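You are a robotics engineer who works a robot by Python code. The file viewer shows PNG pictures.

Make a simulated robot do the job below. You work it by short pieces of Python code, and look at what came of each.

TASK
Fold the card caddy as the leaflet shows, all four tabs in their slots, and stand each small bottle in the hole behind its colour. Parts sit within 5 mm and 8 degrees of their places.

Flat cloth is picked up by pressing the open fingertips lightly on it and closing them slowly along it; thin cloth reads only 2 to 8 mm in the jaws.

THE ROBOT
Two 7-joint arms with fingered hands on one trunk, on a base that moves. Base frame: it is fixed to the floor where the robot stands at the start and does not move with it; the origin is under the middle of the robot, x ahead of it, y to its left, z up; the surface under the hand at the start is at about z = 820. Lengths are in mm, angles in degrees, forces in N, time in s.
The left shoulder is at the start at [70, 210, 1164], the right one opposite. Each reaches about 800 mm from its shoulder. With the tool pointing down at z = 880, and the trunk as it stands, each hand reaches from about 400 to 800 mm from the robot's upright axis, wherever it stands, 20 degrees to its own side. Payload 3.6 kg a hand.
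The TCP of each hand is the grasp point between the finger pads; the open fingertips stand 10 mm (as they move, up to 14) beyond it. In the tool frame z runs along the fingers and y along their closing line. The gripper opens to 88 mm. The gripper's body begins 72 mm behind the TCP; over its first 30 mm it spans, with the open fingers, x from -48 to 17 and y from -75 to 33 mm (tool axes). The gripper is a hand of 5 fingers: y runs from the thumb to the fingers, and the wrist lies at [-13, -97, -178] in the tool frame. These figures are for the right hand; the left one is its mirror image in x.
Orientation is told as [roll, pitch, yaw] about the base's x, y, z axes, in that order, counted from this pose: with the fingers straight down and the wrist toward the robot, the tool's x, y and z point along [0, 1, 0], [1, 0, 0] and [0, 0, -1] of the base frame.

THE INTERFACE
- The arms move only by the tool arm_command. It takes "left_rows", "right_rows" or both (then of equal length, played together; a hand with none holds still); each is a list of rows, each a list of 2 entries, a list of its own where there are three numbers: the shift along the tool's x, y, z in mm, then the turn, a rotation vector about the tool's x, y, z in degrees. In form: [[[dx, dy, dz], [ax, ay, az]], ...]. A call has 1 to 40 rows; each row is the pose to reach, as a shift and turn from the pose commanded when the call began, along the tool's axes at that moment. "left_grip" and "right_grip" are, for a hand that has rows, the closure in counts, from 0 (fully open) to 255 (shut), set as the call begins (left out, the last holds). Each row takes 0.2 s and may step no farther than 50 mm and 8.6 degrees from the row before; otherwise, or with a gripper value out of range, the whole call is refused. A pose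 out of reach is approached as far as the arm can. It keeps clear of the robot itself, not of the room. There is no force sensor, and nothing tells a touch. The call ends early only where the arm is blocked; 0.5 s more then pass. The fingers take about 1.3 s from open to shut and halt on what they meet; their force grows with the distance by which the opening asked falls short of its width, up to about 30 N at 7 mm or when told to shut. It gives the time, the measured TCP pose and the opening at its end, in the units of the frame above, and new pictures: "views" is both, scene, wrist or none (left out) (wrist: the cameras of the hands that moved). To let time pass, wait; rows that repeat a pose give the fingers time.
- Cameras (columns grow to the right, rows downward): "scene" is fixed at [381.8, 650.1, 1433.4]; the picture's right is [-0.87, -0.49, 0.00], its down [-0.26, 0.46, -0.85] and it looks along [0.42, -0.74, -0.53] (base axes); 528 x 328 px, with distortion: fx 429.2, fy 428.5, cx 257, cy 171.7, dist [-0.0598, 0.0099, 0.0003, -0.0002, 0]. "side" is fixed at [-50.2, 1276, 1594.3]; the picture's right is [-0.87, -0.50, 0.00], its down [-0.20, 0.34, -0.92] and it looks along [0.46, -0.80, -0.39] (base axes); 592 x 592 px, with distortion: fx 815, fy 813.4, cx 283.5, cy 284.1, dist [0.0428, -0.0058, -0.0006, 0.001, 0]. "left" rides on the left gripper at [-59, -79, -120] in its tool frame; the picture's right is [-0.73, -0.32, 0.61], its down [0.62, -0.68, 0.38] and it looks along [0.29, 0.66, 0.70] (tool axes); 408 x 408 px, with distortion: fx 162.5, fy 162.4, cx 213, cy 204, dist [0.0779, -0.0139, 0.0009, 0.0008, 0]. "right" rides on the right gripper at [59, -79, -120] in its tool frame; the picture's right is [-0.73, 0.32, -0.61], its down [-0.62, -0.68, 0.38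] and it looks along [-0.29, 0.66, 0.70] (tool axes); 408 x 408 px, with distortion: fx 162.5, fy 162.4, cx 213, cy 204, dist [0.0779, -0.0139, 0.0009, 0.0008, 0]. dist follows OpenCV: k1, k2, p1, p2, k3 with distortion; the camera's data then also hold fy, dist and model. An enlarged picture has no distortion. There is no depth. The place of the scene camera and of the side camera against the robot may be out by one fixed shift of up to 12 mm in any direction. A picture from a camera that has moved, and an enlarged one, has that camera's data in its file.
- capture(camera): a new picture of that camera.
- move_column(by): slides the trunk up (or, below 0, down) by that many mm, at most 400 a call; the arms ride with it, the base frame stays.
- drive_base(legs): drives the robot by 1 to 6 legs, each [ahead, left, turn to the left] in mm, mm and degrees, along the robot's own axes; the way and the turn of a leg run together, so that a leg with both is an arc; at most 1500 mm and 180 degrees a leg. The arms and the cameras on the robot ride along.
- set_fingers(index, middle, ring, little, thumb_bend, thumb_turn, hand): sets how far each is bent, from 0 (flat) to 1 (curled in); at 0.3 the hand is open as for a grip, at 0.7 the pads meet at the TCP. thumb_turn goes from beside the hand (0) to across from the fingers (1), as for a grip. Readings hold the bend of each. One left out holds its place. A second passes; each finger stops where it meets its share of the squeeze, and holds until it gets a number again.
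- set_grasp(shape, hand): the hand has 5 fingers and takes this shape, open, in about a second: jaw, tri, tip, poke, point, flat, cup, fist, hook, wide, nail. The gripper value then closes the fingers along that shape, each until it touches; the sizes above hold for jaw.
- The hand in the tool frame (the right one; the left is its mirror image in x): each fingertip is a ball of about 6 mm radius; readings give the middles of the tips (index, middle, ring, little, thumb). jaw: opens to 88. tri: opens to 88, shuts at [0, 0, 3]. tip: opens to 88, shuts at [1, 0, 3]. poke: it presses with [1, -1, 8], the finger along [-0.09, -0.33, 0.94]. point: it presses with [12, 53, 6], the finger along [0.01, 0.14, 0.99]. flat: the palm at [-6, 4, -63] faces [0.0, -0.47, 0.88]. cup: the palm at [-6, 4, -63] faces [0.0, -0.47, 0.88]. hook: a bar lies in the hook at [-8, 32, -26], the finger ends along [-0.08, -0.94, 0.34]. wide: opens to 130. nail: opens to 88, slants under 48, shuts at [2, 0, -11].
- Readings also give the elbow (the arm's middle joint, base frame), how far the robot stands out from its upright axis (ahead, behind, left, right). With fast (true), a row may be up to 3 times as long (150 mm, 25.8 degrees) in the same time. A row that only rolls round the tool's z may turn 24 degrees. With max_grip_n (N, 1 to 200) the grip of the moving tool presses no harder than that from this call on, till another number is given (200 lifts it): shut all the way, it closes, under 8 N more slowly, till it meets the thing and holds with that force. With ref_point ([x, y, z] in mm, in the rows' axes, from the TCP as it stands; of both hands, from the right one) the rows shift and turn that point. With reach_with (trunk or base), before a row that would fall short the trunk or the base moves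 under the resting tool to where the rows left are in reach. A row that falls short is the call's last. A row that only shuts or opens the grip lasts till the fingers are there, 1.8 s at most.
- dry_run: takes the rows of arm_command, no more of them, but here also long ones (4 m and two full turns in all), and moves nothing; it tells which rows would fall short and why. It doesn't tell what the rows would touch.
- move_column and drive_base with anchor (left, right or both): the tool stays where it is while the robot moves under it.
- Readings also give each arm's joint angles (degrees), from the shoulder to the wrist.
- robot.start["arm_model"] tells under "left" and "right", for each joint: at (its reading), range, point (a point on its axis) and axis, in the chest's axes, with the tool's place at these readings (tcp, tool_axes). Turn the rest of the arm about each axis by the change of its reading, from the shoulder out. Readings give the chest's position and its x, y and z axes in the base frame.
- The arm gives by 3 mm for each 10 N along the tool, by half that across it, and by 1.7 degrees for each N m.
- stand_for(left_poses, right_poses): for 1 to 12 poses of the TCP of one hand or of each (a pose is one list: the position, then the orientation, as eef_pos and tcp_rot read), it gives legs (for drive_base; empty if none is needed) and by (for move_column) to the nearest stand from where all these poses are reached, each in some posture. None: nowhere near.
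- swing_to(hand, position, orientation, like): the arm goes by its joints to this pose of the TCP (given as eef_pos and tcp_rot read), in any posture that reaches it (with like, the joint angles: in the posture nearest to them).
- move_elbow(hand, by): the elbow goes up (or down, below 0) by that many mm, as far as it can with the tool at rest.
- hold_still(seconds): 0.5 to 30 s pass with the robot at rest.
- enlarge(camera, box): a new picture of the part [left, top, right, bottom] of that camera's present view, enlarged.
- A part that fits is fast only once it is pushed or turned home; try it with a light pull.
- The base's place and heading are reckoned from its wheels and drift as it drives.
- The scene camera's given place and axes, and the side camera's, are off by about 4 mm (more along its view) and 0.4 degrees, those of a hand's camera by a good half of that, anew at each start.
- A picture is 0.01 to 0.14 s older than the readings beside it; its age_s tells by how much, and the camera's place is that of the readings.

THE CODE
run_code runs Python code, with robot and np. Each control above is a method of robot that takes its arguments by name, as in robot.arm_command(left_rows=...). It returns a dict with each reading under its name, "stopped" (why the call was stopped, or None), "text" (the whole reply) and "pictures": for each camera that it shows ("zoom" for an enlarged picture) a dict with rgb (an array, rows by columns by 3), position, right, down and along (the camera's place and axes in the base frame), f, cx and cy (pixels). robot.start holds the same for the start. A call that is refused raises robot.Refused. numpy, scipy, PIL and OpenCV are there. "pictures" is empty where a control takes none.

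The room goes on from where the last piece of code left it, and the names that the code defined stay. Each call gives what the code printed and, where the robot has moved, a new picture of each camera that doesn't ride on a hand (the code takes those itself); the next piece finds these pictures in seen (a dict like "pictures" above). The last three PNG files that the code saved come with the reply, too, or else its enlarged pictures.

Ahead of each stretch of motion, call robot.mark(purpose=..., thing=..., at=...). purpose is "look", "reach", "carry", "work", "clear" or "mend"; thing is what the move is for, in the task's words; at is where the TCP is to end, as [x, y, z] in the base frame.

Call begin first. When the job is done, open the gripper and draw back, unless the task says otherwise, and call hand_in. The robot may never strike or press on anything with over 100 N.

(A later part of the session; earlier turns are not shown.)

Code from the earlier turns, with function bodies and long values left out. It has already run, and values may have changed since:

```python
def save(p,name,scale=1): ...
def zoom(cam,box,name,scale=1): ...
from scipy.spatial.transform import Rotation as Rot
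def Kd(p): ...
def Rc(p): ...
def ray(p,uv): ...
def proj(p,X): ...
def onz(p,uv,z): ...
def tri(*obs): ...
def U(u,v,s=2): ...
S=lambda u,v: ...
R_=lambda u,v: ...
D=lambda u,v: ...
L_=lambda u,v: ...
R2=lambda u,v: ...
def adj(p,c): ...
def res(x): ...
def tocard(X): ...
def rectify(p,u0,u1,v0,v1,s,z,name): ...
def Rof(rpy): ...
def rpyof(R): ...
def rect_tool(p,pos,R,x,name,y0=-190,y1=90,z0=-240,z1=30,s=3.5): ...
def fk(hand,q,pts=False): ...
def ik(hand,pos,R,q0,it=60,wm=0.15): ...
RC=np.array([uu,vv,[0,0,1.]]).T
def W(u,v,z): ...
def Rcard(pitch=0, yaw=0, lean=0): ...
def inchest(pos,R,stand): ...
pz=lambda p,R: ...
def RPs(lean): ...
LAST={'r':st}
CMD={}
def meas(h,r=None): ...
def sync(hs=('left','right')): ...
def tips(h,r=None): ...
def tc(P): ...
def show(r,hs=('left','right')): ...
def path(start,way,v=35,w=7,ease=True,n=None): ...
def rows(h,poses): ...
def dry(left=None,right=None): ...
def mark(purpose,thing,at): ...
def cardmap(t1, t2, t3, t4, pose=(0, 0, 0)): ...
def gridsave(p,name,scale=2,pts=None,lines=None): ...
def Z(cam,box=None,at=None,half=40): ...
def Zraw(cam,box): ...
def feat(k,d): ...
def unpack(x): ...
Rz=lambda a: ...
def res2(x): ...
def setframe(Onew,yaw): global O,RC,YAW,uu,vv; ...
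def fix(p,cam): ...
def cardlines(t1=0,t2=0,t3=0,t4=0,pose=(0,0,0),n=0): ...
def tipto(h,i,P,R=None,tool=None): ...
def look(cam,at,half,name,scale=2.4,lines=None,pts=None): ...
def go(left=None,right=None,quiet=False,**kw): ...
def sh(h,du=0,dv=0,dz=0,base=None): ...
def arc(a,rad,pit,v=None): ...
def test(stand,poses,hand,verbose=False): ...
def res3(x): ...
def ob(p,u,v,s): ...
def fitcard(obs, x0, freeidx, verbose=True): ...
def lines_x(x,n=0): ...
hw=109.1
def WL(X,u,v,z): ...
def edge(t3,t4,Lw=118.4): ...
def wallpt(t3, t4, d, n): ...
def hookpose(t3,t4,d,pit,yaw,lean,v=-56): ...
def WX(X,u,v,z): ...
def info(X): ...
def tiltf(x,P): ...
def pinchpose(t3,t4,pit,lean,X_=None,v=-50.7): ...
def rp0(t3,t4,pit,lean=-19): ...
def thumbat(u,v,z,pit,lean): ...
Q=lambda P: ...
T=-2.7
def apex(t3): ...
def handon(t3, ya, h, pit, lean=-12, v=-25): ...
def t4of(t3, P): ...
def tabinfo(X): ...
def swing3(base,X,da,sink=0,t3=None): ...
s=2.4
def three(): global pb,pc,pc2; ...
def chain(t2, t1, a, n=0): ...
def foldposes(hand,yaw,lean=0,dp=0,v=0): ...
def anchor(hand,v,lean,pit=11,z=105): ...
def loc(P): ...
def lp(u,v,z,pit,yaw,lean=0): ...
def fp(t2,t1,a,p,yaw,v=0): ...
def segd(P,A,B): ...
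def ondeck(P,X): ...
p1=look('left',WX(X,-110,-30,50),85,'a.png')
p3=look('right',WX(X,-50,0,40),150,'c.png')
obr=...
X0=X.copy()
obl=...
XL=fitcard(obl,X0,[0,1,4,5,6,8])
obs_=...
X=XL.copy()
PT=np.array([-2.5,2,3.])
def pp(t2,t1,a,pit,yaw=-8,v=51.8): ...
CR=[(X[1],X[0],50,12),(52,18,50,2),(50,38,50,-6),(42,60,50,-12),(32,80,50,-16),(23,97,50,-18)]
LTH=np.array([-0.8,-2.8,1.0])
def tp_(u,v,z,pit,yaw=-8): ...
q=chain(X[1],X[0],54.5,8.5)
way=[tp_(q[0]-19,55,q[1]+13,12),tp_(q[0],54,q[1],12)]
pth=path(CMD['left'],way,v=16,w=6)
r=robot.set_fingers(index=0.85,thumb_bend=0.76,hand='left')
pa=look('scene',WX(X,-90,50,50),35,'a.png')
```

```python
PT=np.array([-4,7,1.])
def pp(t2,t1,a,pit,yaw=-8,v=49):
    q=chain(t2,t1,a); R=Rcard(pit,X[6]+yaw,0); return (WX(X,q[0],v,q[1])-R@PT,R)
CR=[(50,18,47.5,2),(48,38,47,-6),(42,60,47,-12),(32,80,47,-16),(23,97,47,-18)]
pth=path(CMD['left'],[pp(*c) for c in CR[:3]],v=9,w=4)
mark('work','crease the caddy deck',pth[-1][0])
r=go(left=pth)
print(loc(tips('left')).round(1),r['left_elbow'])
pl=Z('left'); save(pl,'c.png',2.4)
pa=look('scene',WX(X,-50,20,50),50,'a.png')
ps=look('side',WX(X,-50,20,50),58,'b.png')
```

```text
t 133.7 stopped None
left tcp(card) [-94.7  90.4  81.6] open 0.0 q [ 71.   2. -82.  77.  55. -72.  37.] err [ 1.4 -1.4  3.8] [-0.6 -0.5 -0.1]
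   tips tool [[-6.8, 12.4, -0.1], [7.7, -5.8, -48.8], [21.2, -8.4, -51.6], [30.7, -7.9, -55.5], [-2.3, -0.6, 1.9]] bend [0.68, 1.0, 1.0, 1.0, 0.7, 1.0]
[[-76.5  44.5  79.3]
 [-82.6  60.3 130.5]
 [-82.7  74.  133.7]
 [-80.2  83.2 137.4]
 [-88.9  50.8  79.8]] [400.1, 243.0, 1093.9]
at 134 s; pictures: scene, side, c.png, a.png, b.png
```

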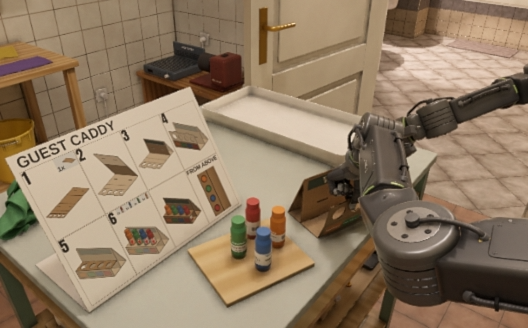

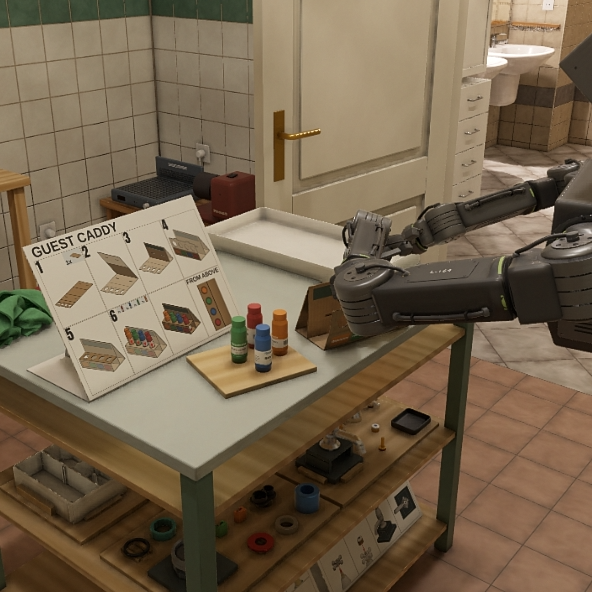

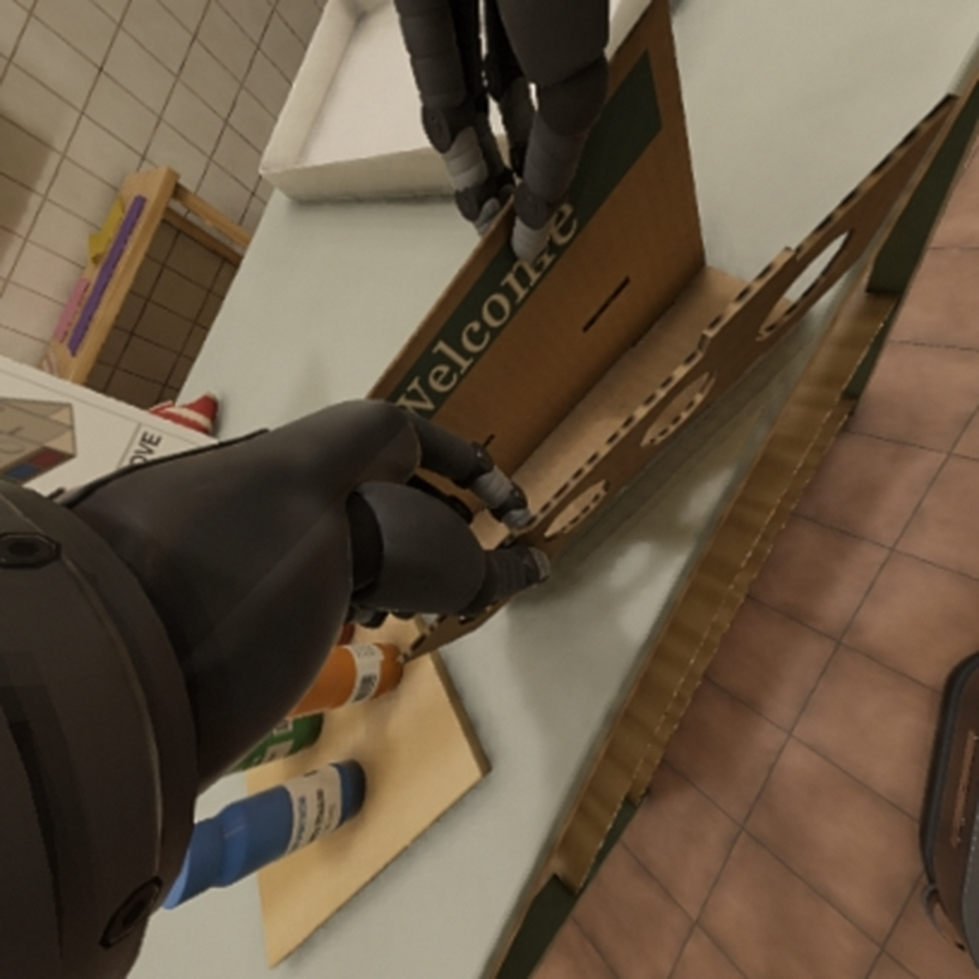

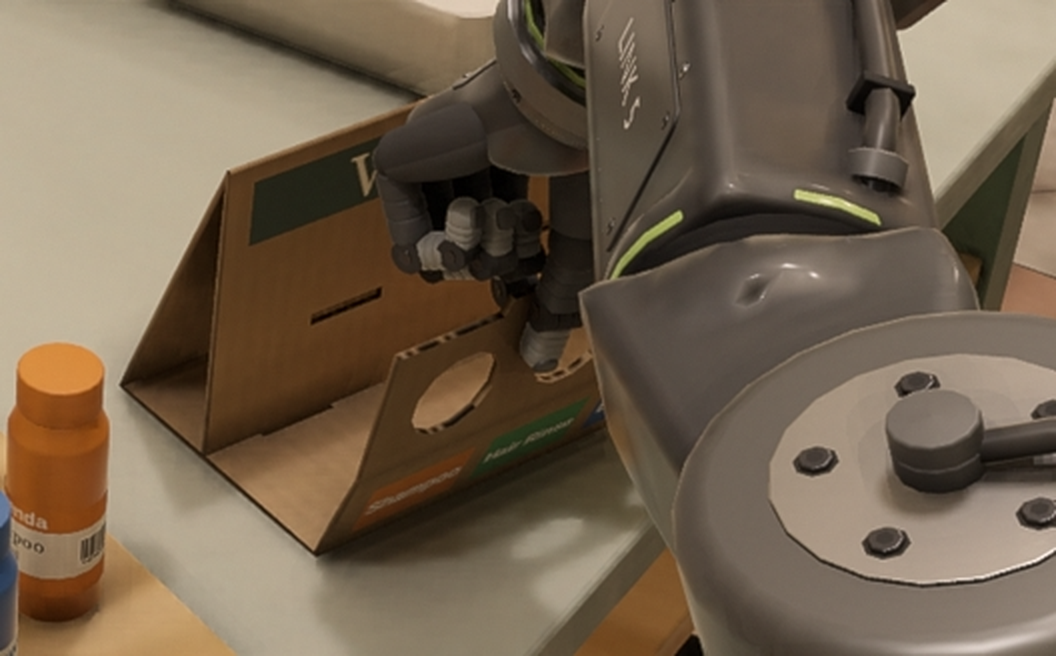

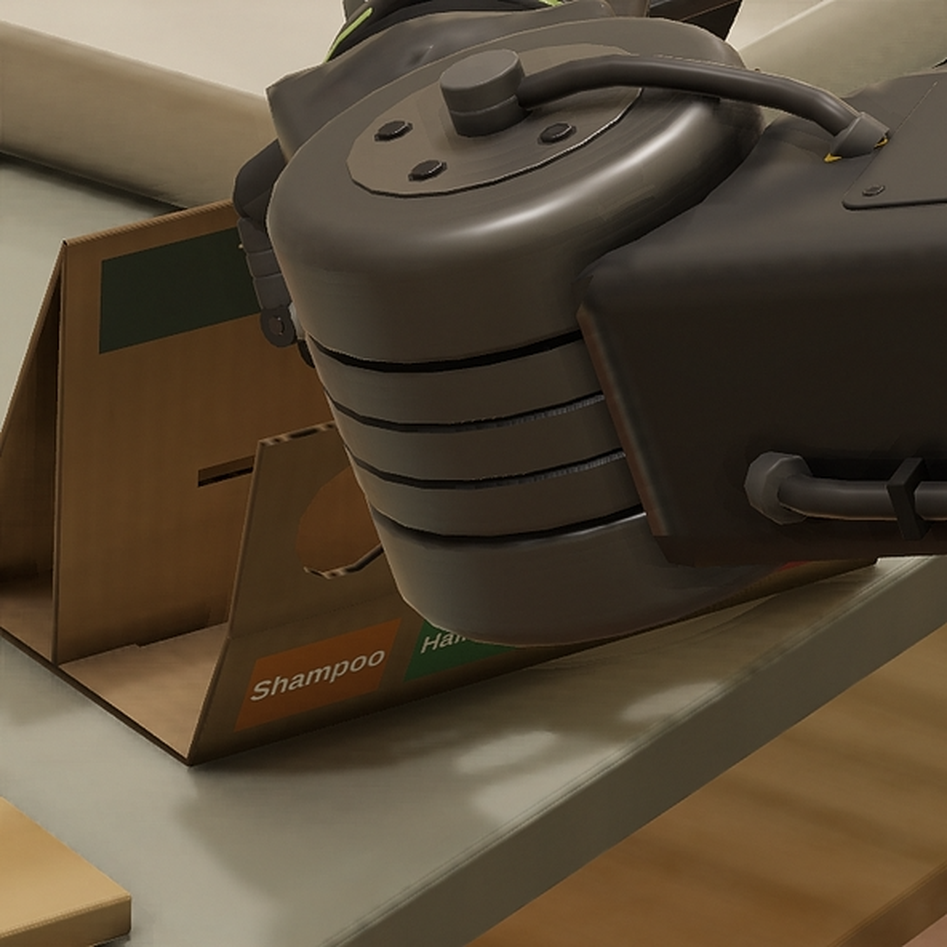

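```python
obs_=[(*ob(pa,120,385,2),(48.6,hw,T)),(*ob(pa,318,556,2),(-59.1,hw,T)),(*ob(pa,400,361,2),(-162.9,hw,T)),(*ob(pa,230,172,2),(179.7,hw,T)),(*ob(pa,205,454,2),(297.9,hw,T)),(*ob(pa,360,477,2),(-104.8,hw,T))]
obd=[(*ob(ps,192,767,1.6),(-59.1,hw,T)),(*ob(ps,263,448,1.6),(-162.9,hw,T)),(*ob(ps,67,242,1.6),(179.7,hw,T)),(*ob(ps,57,667,1.6),(297.9,hw,T)),(*ob(ps,232,638,1.6),(-104.8,hw,T))]
X0=X.copy(); X0[0]=15; X0[1]=65
Xa=fitcard(obs_+obd,X0,[0,1,4,5,6,8])
obl=[(*ob(pl,706,265,s),(297.9,-hw,T)),(*ob(pl,628,277,s),(253,-67.8,T)),(*ob(pl,584,332,s),(257.8,-35.8,T)),(*ob(pl,492,433,s),(253,35.8,T)),
(*ob(pl,947,93,s),(-162.9,-hw)),(*ob(pl,956,97,s),(-162.9,-hw,T)),(*ob(pl,786,246,s),(-169.9,-64)),(*ob(pl,703,331,s),(-169.9,-39.6)),(*ob(pl,408,662,s),(-162.9,hw,T))]
XL=fitcard(obl,Xa,[0,1,4,5,6,8])
X=XL.copy(); X[8]=0; e=RC@Rz(X[6])
print(ondeck(tips('left')[0],X),ondeck(tips('left')[4],X),LAST['r']['left_fingertips'])
p4=look('left',tips('left')[4],40,'a.png')
p3=look('right',tips('left')[0],70,'b.png')
pr=Z('right'); save(pr,'c.png',2.4)
```

```text
t1,t2,t3,t4,u,v,yaw,tilt,dz [  7.4  69.6 112.2 158.4 -20.6  15.6 -16.5   0.   -1.9   0. ] res mm [0.4 0.7 0.9 0.3 0.8 1.2 0.3 1.  0.4 0.7 0.2]
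t1,t2,t3,t4,u,v,yaw,tilt,dz [  5.5  70.6 112.2 158.4 -24.8  13.1 -16.9   0.    0.    0. ] res mm [0.4 1.4 1.1 0.6 0.7 0.3 0.4 1.5 1.4]
[37.2 45.3 -5.1] [40.7 51.5  6.9] [[-6.8, 12.4, -0.1], [7.7, -5.8, -48.8], [21.2, -8.4, -51.6], [30.7, -7.9, -55.5], [-2.3, -0.6, 1.9]]
at 134 s; pictures: a.png, b.png, c.png
```

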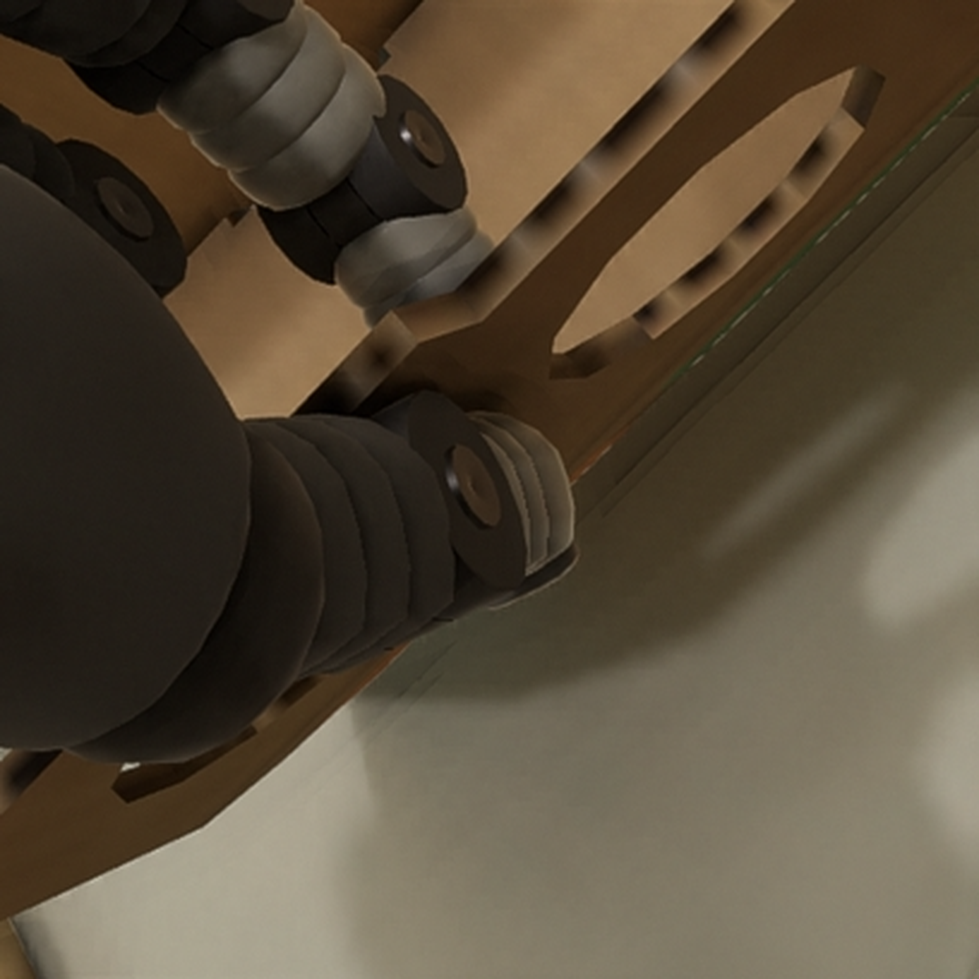

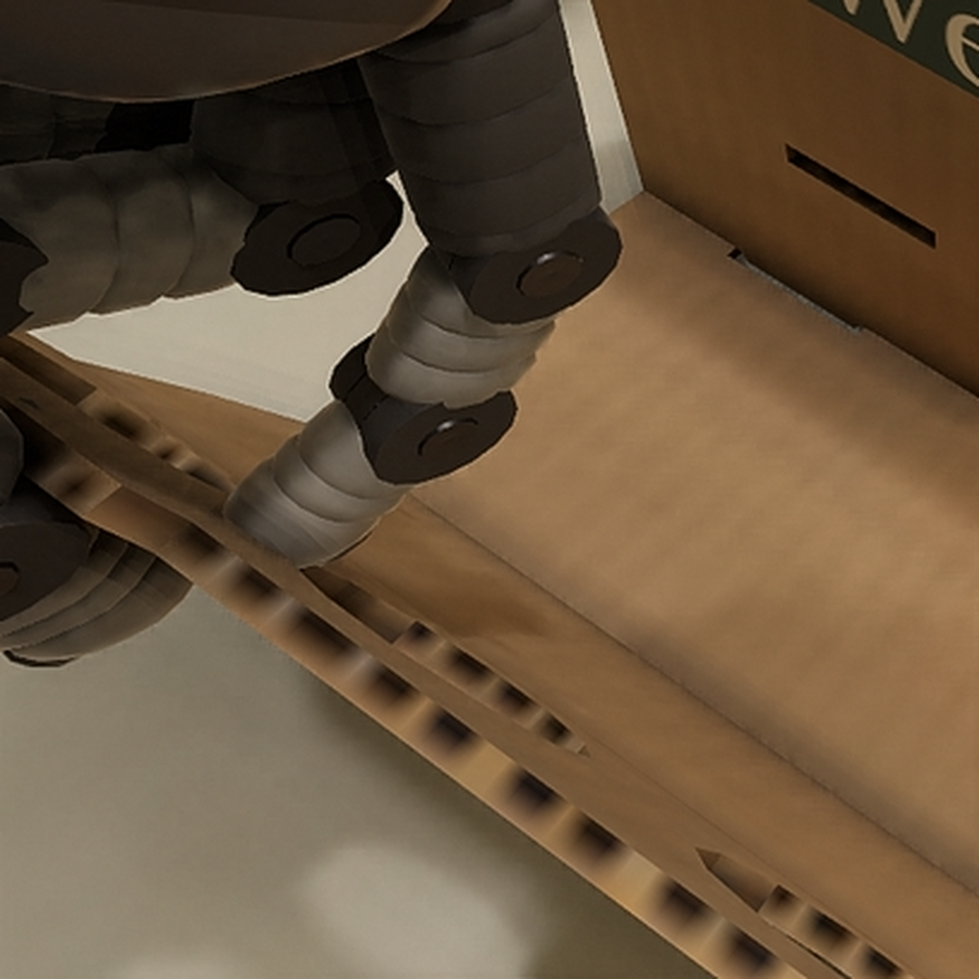

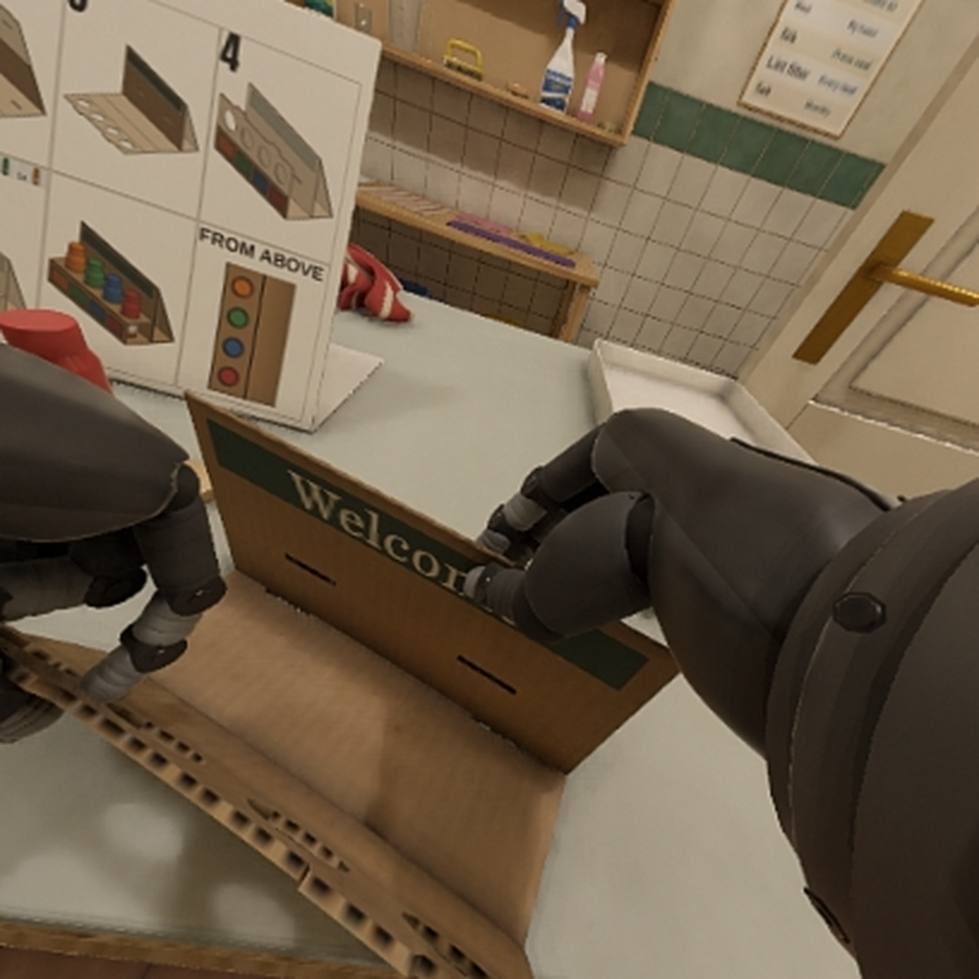

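```python
pL,RL_=meas('left')
def intool(p,px,py,x):
    o,v=ray(p,U(px,py,2.4)); o=RL_.T@(o-pL); v=RL_.T@v; return (o+v*(x-o[0])/v[0]).round(1)
print('index PIP',intool(p3,552,272,-14.5),'DIP',intool(p3,450,440,-13),'tip',intool(p3,282,507,-6.5))
print('middle PIP',intool(p3,324,243,0.5),'mid phalanx low edge',intool(p3,130,310,7.7),'upper',intool(p3,130,170,7.7))
print('thumb IP',intool(p4,474,486,-9.5))
for a in (39,58,65):
    q=chain(X[1],X[0],a); print(a,(RL_.T@(WX(X,q[0],55,q[1])-pL)).round(1))
p5=look('right',WX(X,-95,50,100),60,'a.png')
p6=look('scene',WX(X,-80,55,100),20,'b.png')
```

```text
index PIP [-14.5  28.1 -27.1] DIP [-13.   19.6  -7.3] tip [-6.5  8.6 -1.5]
middle PIP [  0.5  16.5 -27.1] mid phalanx low edge [  7.7   5.1 -20.3] upper [  7.7   6.8 -36.8]
thumb IP [ -9.5 -10.2 -15.4]
39 [2.1 5.8 0.6]
58 [  1.4  -2.2 -16.6]
65 [  1.1  -5.2 -22.9]
at 134 s; pictures: a.png, b.png
```

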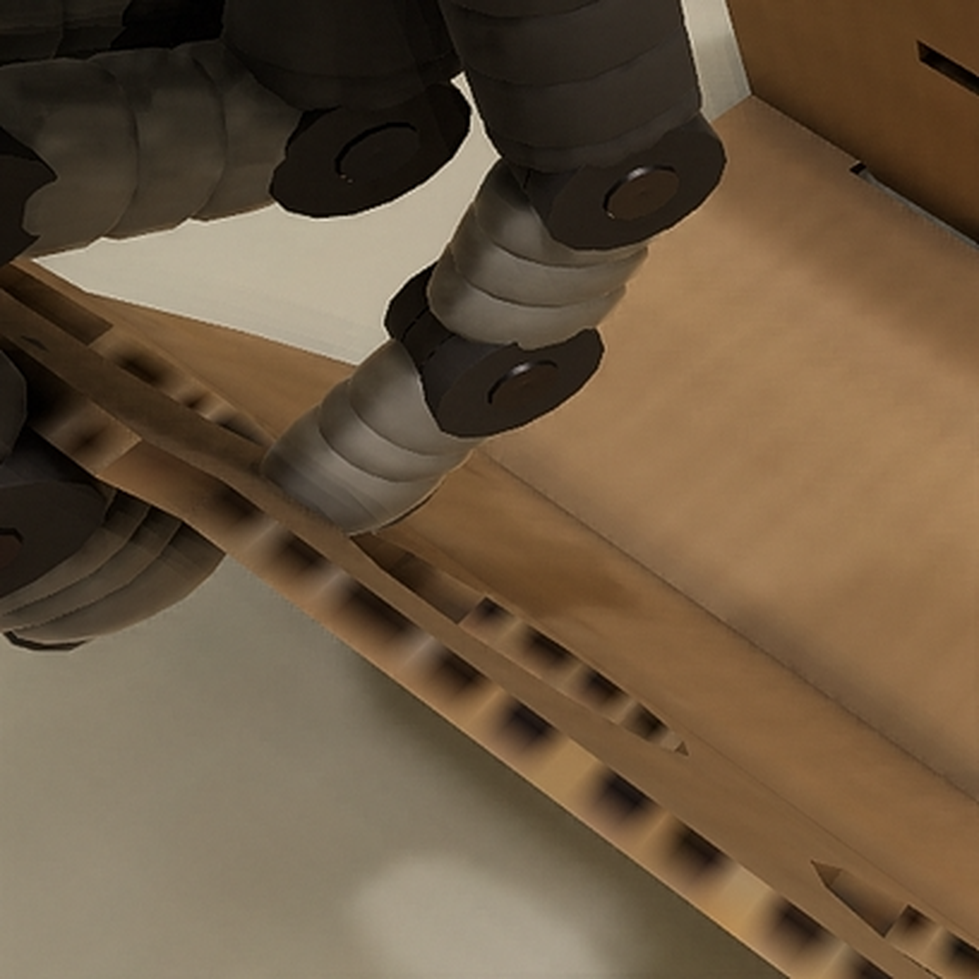

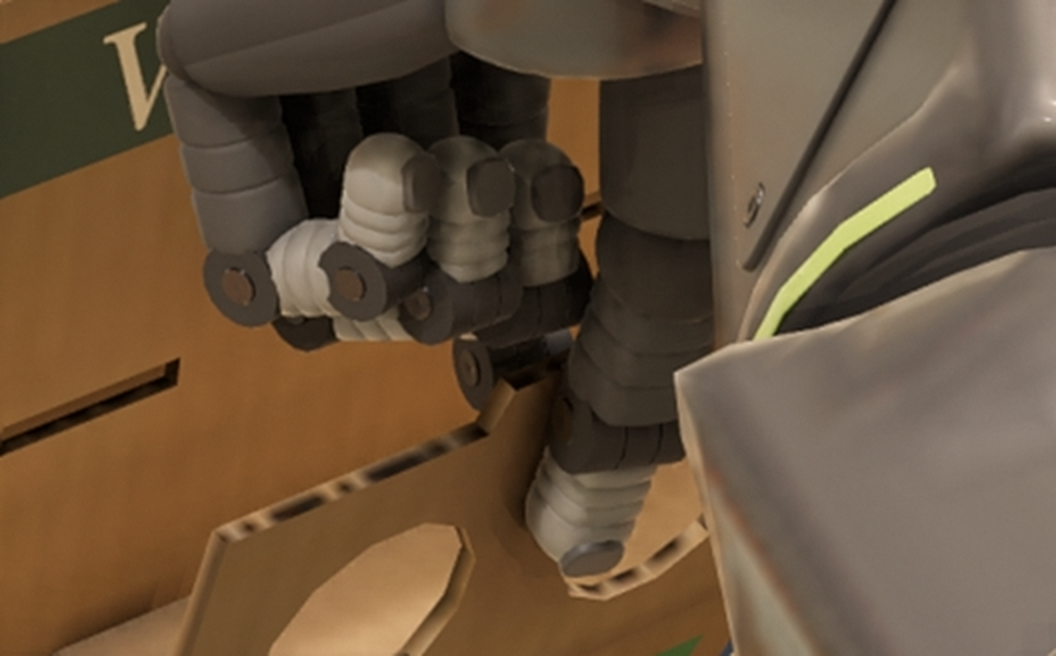

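```python
K=np.array([1.1,-5.2,-22.9])
print(loc(CMD['left'][0]+CMD['left'][1]@K),loc(pL+RL_@K))
def kp(u,z,pit,v=55,yaw=-8):
    R=Rcard(pit,X[6]+yaw,0); return (WX(X,u,v,z)-R@K,R)
way=[kp(-88,98.5,-17),kp(-81.5,94.5,-26)]
pth=path(CMD['left'],way,v=5,w=3.5)
dry(left=pth+[kp(-75,84,-28),kp(-72,72,-28)])
mark('work','crease the caddy deck',way[-1][0])
r=go(left=pth)
print(loc(tips('left')).round(1),r['left_elbow'])
pl=Z('left'); save(pl,'c.png',2.4)
pa=look('scene',WX(X,-50,50,50),40,'a.png')
pr=Z('right'); save(pr,'b.png',2.4)
```

```text
[[-91.3  55.7 101.3]] [[-89.8  55.  105. ]]
every row is in reach
left fingertips at the last pose, as now bent (base frame): [[582.0, -86.0, 866.0], [596.0, -77.0, 917.0], [604.0, -67.0, 921.0], [611.0, -60.0, 925.0], [575.0, -74.0, 870.0]]
t 135.5 stopped None
left tcp(card) [-89.4  89.8  79. ] open 0.0 q [ 80.  -8. -91.  56.  76. -74.  27.] err [ 2.8 -0.8  7.3] [-0.5 -0.8  0.1]
   tips tool [[-6.8, 12.4, -0.1], [7.7, -5.8, -48.8], [21.2, -8.4, -51.6], [30.7, -7.9, -55.5], [-2.3, -0.6, 1.9]] bend [0.68, 1.0, 1.0, 1.0, 0.7, 1.0]
[[-73.9  46.4  73.8]
 [-67.7  60.2 125.6]
 [-67.   73.8 129.2]
 [-63.6  82.9 132.5]
 [-85.7  52.6  77.5]] [405.0, 190.9, 1134.8]
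at 136 s; pictures: scene, side, c.png, a.png, b.png
```

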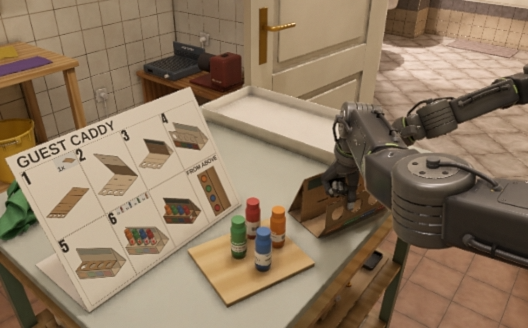

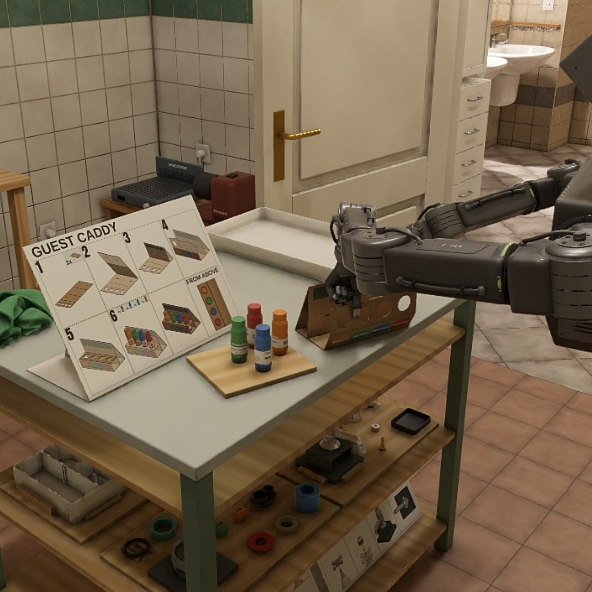

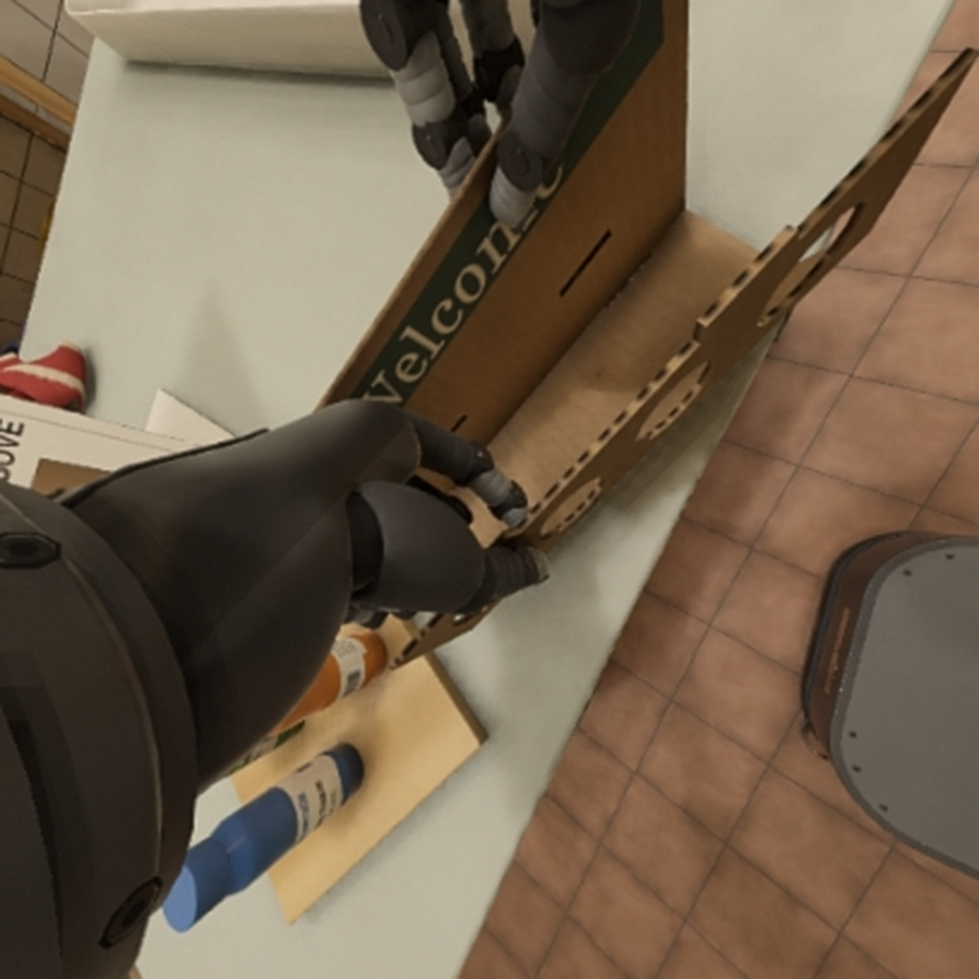

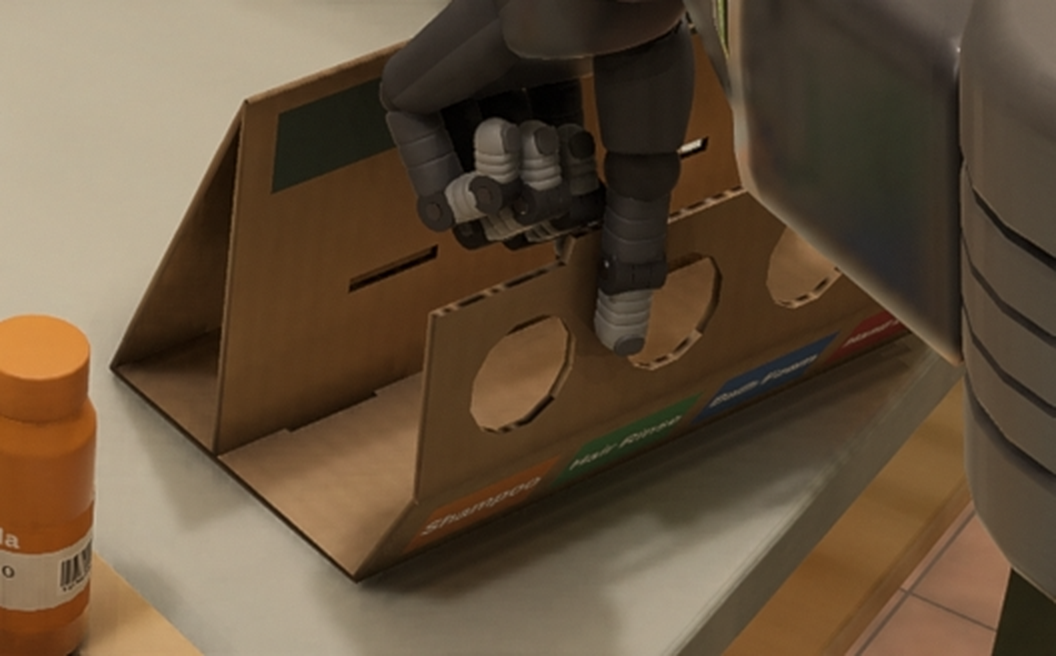

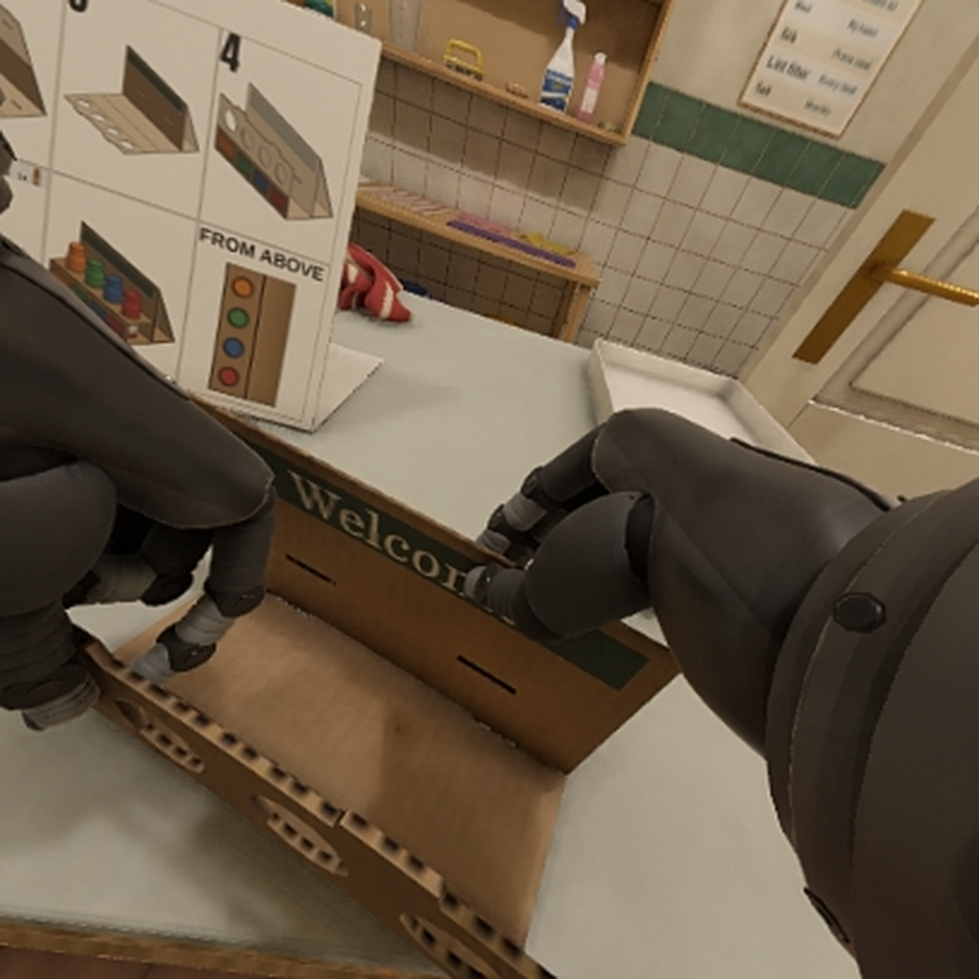

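```python
obs_=[(*ob(pa,110,367,2),(48.6,hw,T)),(*ob(pa,359,583,2),(-59.1,hw,T)),(*ob(pa,437,316,2),(-162.9,hw,T)),(*ob(pa,248,100,2),(179.7,hw,T)),(*ob(pa,218,455,2),(297.9,hw,T)),(*ob(pa,419,502,2),(-104.8,hw,T))]
X0=X.copy(); X0[0]=28; X0[1]=60
Xa=fitcard(obs_,X0,[0,1,4,5,6,8])
obl=[(*ob(pl,685,208,s),(297.9,-hw,T)),(*ob(pl,609,229,s),(253,-67.8,T)),(*ob(pl,561,298,s),(257.8,-35.8,T)),(*ob(pl,465,415,s),(253,35.8,T)),
(*ob(pl,967,47,s),(-162.9,-hw)),(*ob(pl,977,51,s),(-162.9,-hw,T)),(*ob(pl,789,224,s),(-169.9,-64)),(*ob(pl,694,321,s),(-169.9,-39.6)),(*ob(pl,395,668,s),(-162.9,hw,T))]
XL=fitcard(obl,Xa,[0,1,4,5,6,8])
X=XL.copy(); X[8]=0; e=RC@Rz(X[6])
print(ondeck(tips('left')[0],X),ondeck(tips('left')[4],X))
pL,RL_=meas('left'); print('K',loc(pL+RL_@K),'tab',chain(X[1],X[0],65))
def carry(t2,dphi,pre=0,base=None):
    # rigid motion of the hand with the deck: c1 goes to angle t2, the deck turns by dphi
    p0,R0_=base; c0=chain(X[1],0,0); c=chain(t2,0,0); Rr=Rot.from_rotvec(e[:,1]*np.radians(dphi)).as_matrix()
    return (WX(X,c[0],0,c[1])+Rr@(p0-WX(X,c0[0],0,c0[1]))-np.array([0,0,pre]),Rr@R0_)
b=(pL,CMD['left'][1])
way=[carry(50,2,5,b),carry(35,3.5,3,b),carry(13,4.5,2,b)]
for w in way: print(loc(w[0]+w[1]@K).round(1), (e.T@w[1][:,2]).round(2))
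dry(left=way)
```

```text
t1,t2,t3,t4,u,v,yaw,tilt,dz [ 26.9  63.8 112.2 158.4 -23.   18.7 -16.6   0.    0.9   0. ] res mm [0.6 0.7 0.3 0.3 0.4 0.1]
t1,t2,t3,t4,u,v,yaw,tilt,dz [ 21.3  66.8 112.2 158.4 -24.6  14.6 -17.    0.   -0.2   0. ] res mm [0.8 0.6 0.5 0.6 0.5 0.2 0.7 2.3 0.5]
[32.8 44.8 -4.5] [36.9 50.9  7.3]
K [[-78.8  53.5 101.9]] tab [-79.3 105.8]
[[-87.7  53.4  89.8]] [-0.5  0.1 -0.9]
[[-94.2  53.4  82.9]] [-0.5  0.1 -0.9]
[[-100.3   53.4   67.9]] [-0.5  0.1 -0.9]
every row is in reach
left fingertips at the last pose, as now bent (base frame): [[556.0, -72.0, 862.0], [572.0, -64.0, 912.0], [580.0, -54.0, 916.0], [587.0, -47.0, 920.0], [549.0, -61.0, 867.0]]
at 136 s; pictures: scene, side
```

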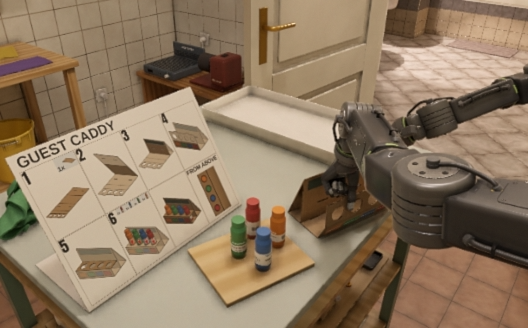

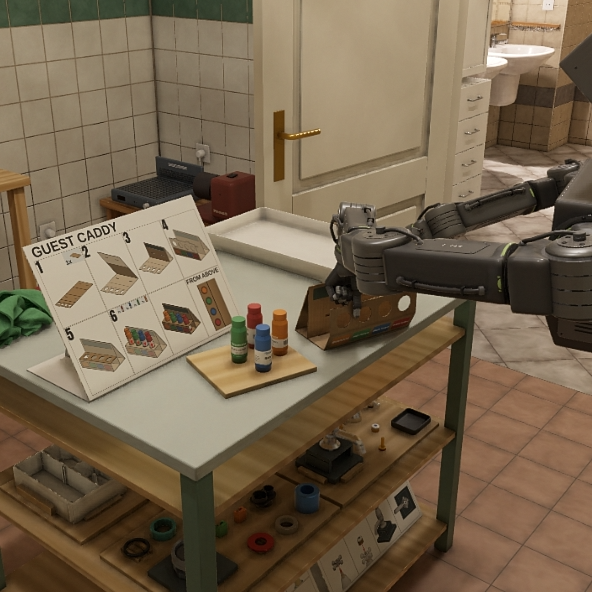

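```python
pth=path(CMD['left'],way[:2],v=6,w=3)
mark('work','crease the caddy deck',way[1][0])
r=go(left=pth)
print(loc(tips('left')).round(1),r['left_fingertips'])
pl=Z('left'); save(pl,'c.png',2.4)
pa=look('scene',WX(X,-50,50,50),40,'a.png')
pr=Z('right'); save(pr,'b.png',2.4)
```

```text
t 136.8 stopped None
left tcp(card) [-103.6   92.8   65.2] open 0.0 q [ 80.  -8. -95.  56.  81. -74.  27.] err [ 2.2 -2.   4.7] [-0.5 -0.5  0.1]
   tips tool [[-6.8, 13.1, 1.2], [7.7, -5.8, -48.8], [21.2, -8.4, -51.6], [30.7, -7.9, -55.5], [-2.3, -0.6, 1.9]] bend [0.67, 1.0, 1.0, 1.0, 0.7, 1.0]
[[ -88.6   43.5   57.9]
 [ -79.1   57.5  110.6]
 [ -78.1   71.   114.2]
 [ -74.5   80.1  117.2]
 [-100.2   49.7   63.8]] [[-6.8, 13.1, 1.2], [7.7, -5.8, -48.8], [21.2, -8.4, -51.6], [30.7, -7.9, -55.5], [-2.3, -0.6, 1.9]]
at 137 s; pictures: scene, side, c.png, a.png, b.png
```

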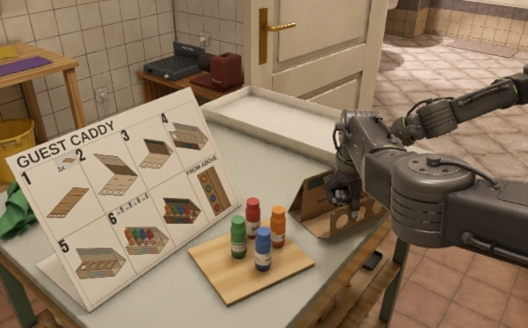

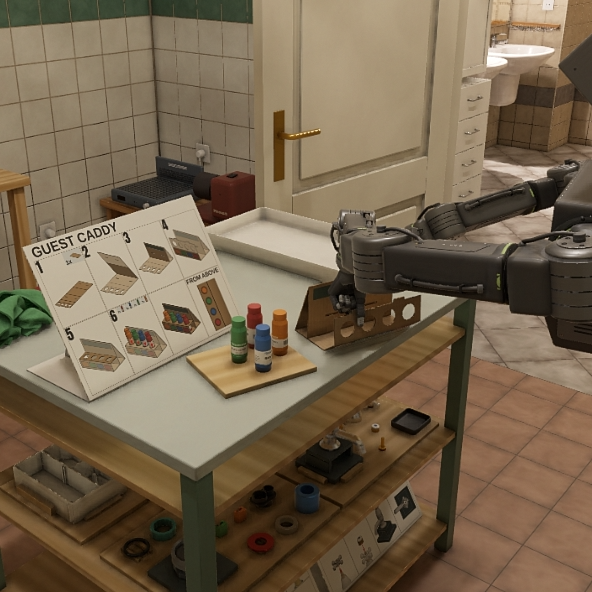

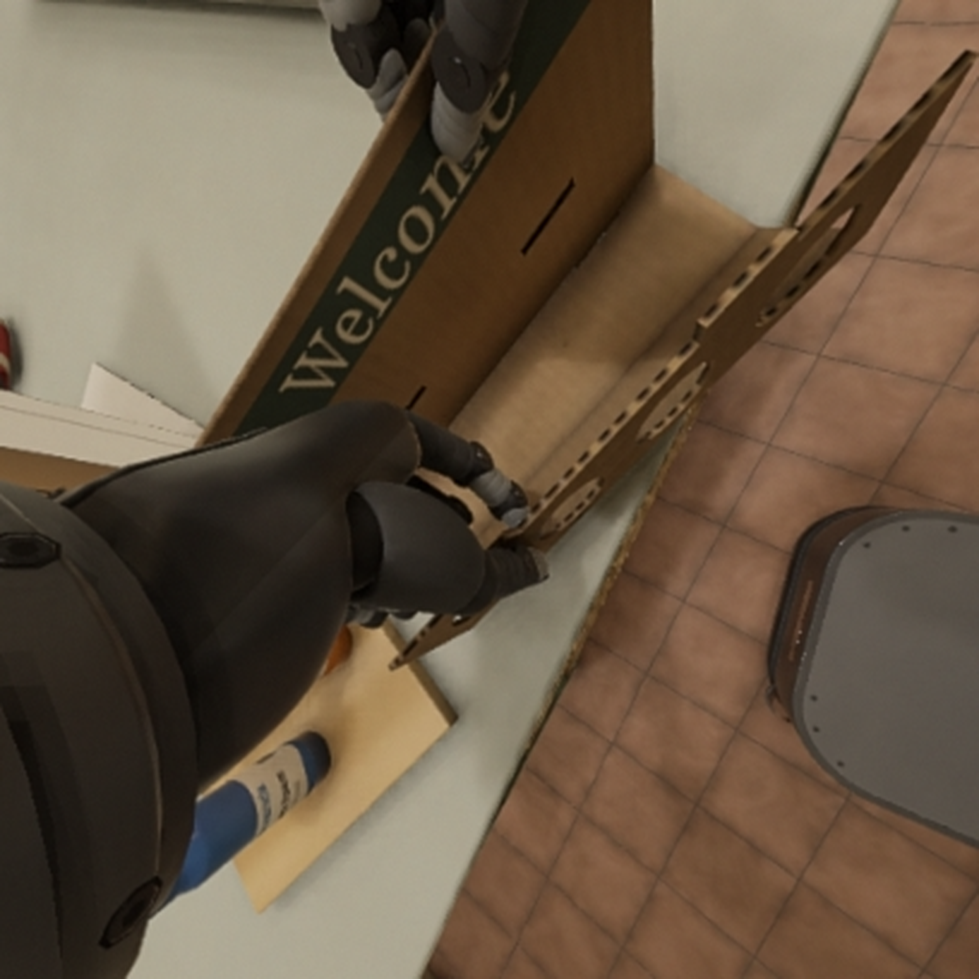

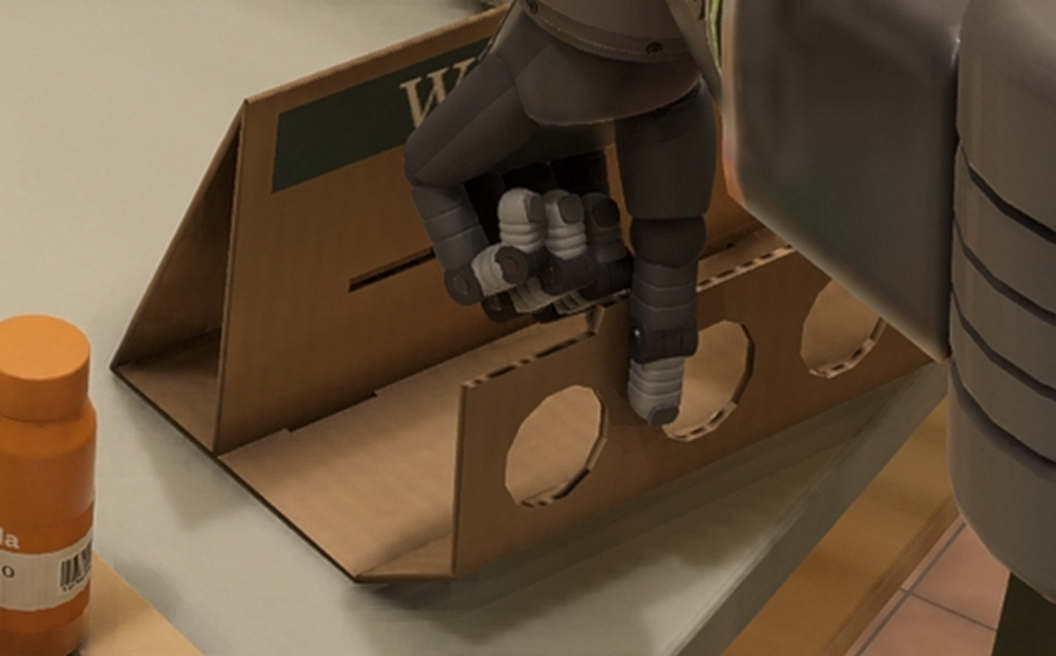

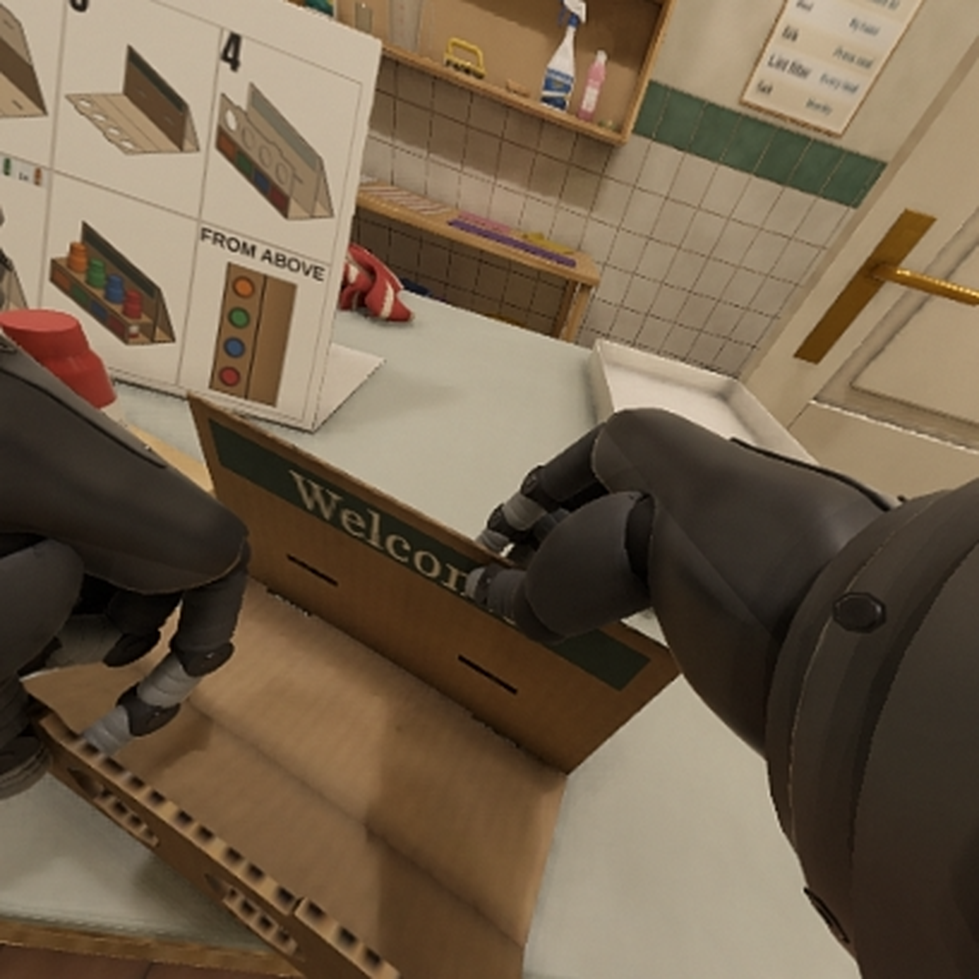

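```python
w3=carry(10,5,3,b)
pth=path(CMD['left'],[carry(22,4.3,3,b),w3],v=7,w=3)
mark('work','crease the caddy deck',w3[0])
r=go(left=pth)
pa0=look('scene',WX(X,-50,50,50),40,'b.png')
# come back up with the spring, then let go
w4=carry(34,-3,0,b)
r=go(left=path(CMD['left'],[w4],v=9,w=4))
r=robot.set_fingers(index=0.3,thumb_bend=0.68,hand='left'); LAST['r']=r
print(loc(tips('left')).round(1),r['left_fingertips'])
pl=Z('left'); save(pl,'c.png',2.4)
pa=look('scene',WX(X,-50,50,50),40,'a.png')
```

```text
t 138.2 stopped None
left tcp(card) [-110.3   95.9   45.6] open 0.0 q [ 78.  -8. -96.  55.  81. -74.  26.] err [ 1.8 -0.8  3.4] [-0.4 -0.5 -0.1]
   tips tool [[-7.6, 11.8, 1.4], [7.7, -5.8, -48.8], [21.2, -8.4, -51.6], [30.7, -7.9, -55.5], [-2.1, 0.5, 1.8]] bend [0.67, 1.0, 1.0, 1.0, 0.7, 1.0]
t 139.6 stopped None
left tcp(card) [-108.7   95.9   60.9] open 0.0 q [ 81.  -3. -96.  68.  75. -70.  35.] err [ 1.7 -0.3 -1.2] [ 0.1 -0.1  0.1]
   tips tool [[-7.0, 12.8, 0.8], [7.7, -5.8, -48.8], [21.2, -8.4, -51.6], [30.7, -7.9, -55.5], [-2.1, 0.5, 1.8]] bend [0.66, 1.0, 1.0, 1.0, 0.7, 1.0]
[[ -66.5   41.1   44.2]
 [ -90.1   60.1  110.7]
 [ -90.5   73.6  114.2]
 [ -87.2   82.7  117.7]
 [-107.8   53.6   61.6]] [[-8.2, 44.9, 1.6], [7.9, -5.0, -49.3], [21.2, -8.4, -51.6], [30.7, -7.9, -55.5], [-1.4, -1.2, 2.3]]
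at 141 s; pictures: scene, side, b.png, c.png, a.png
```

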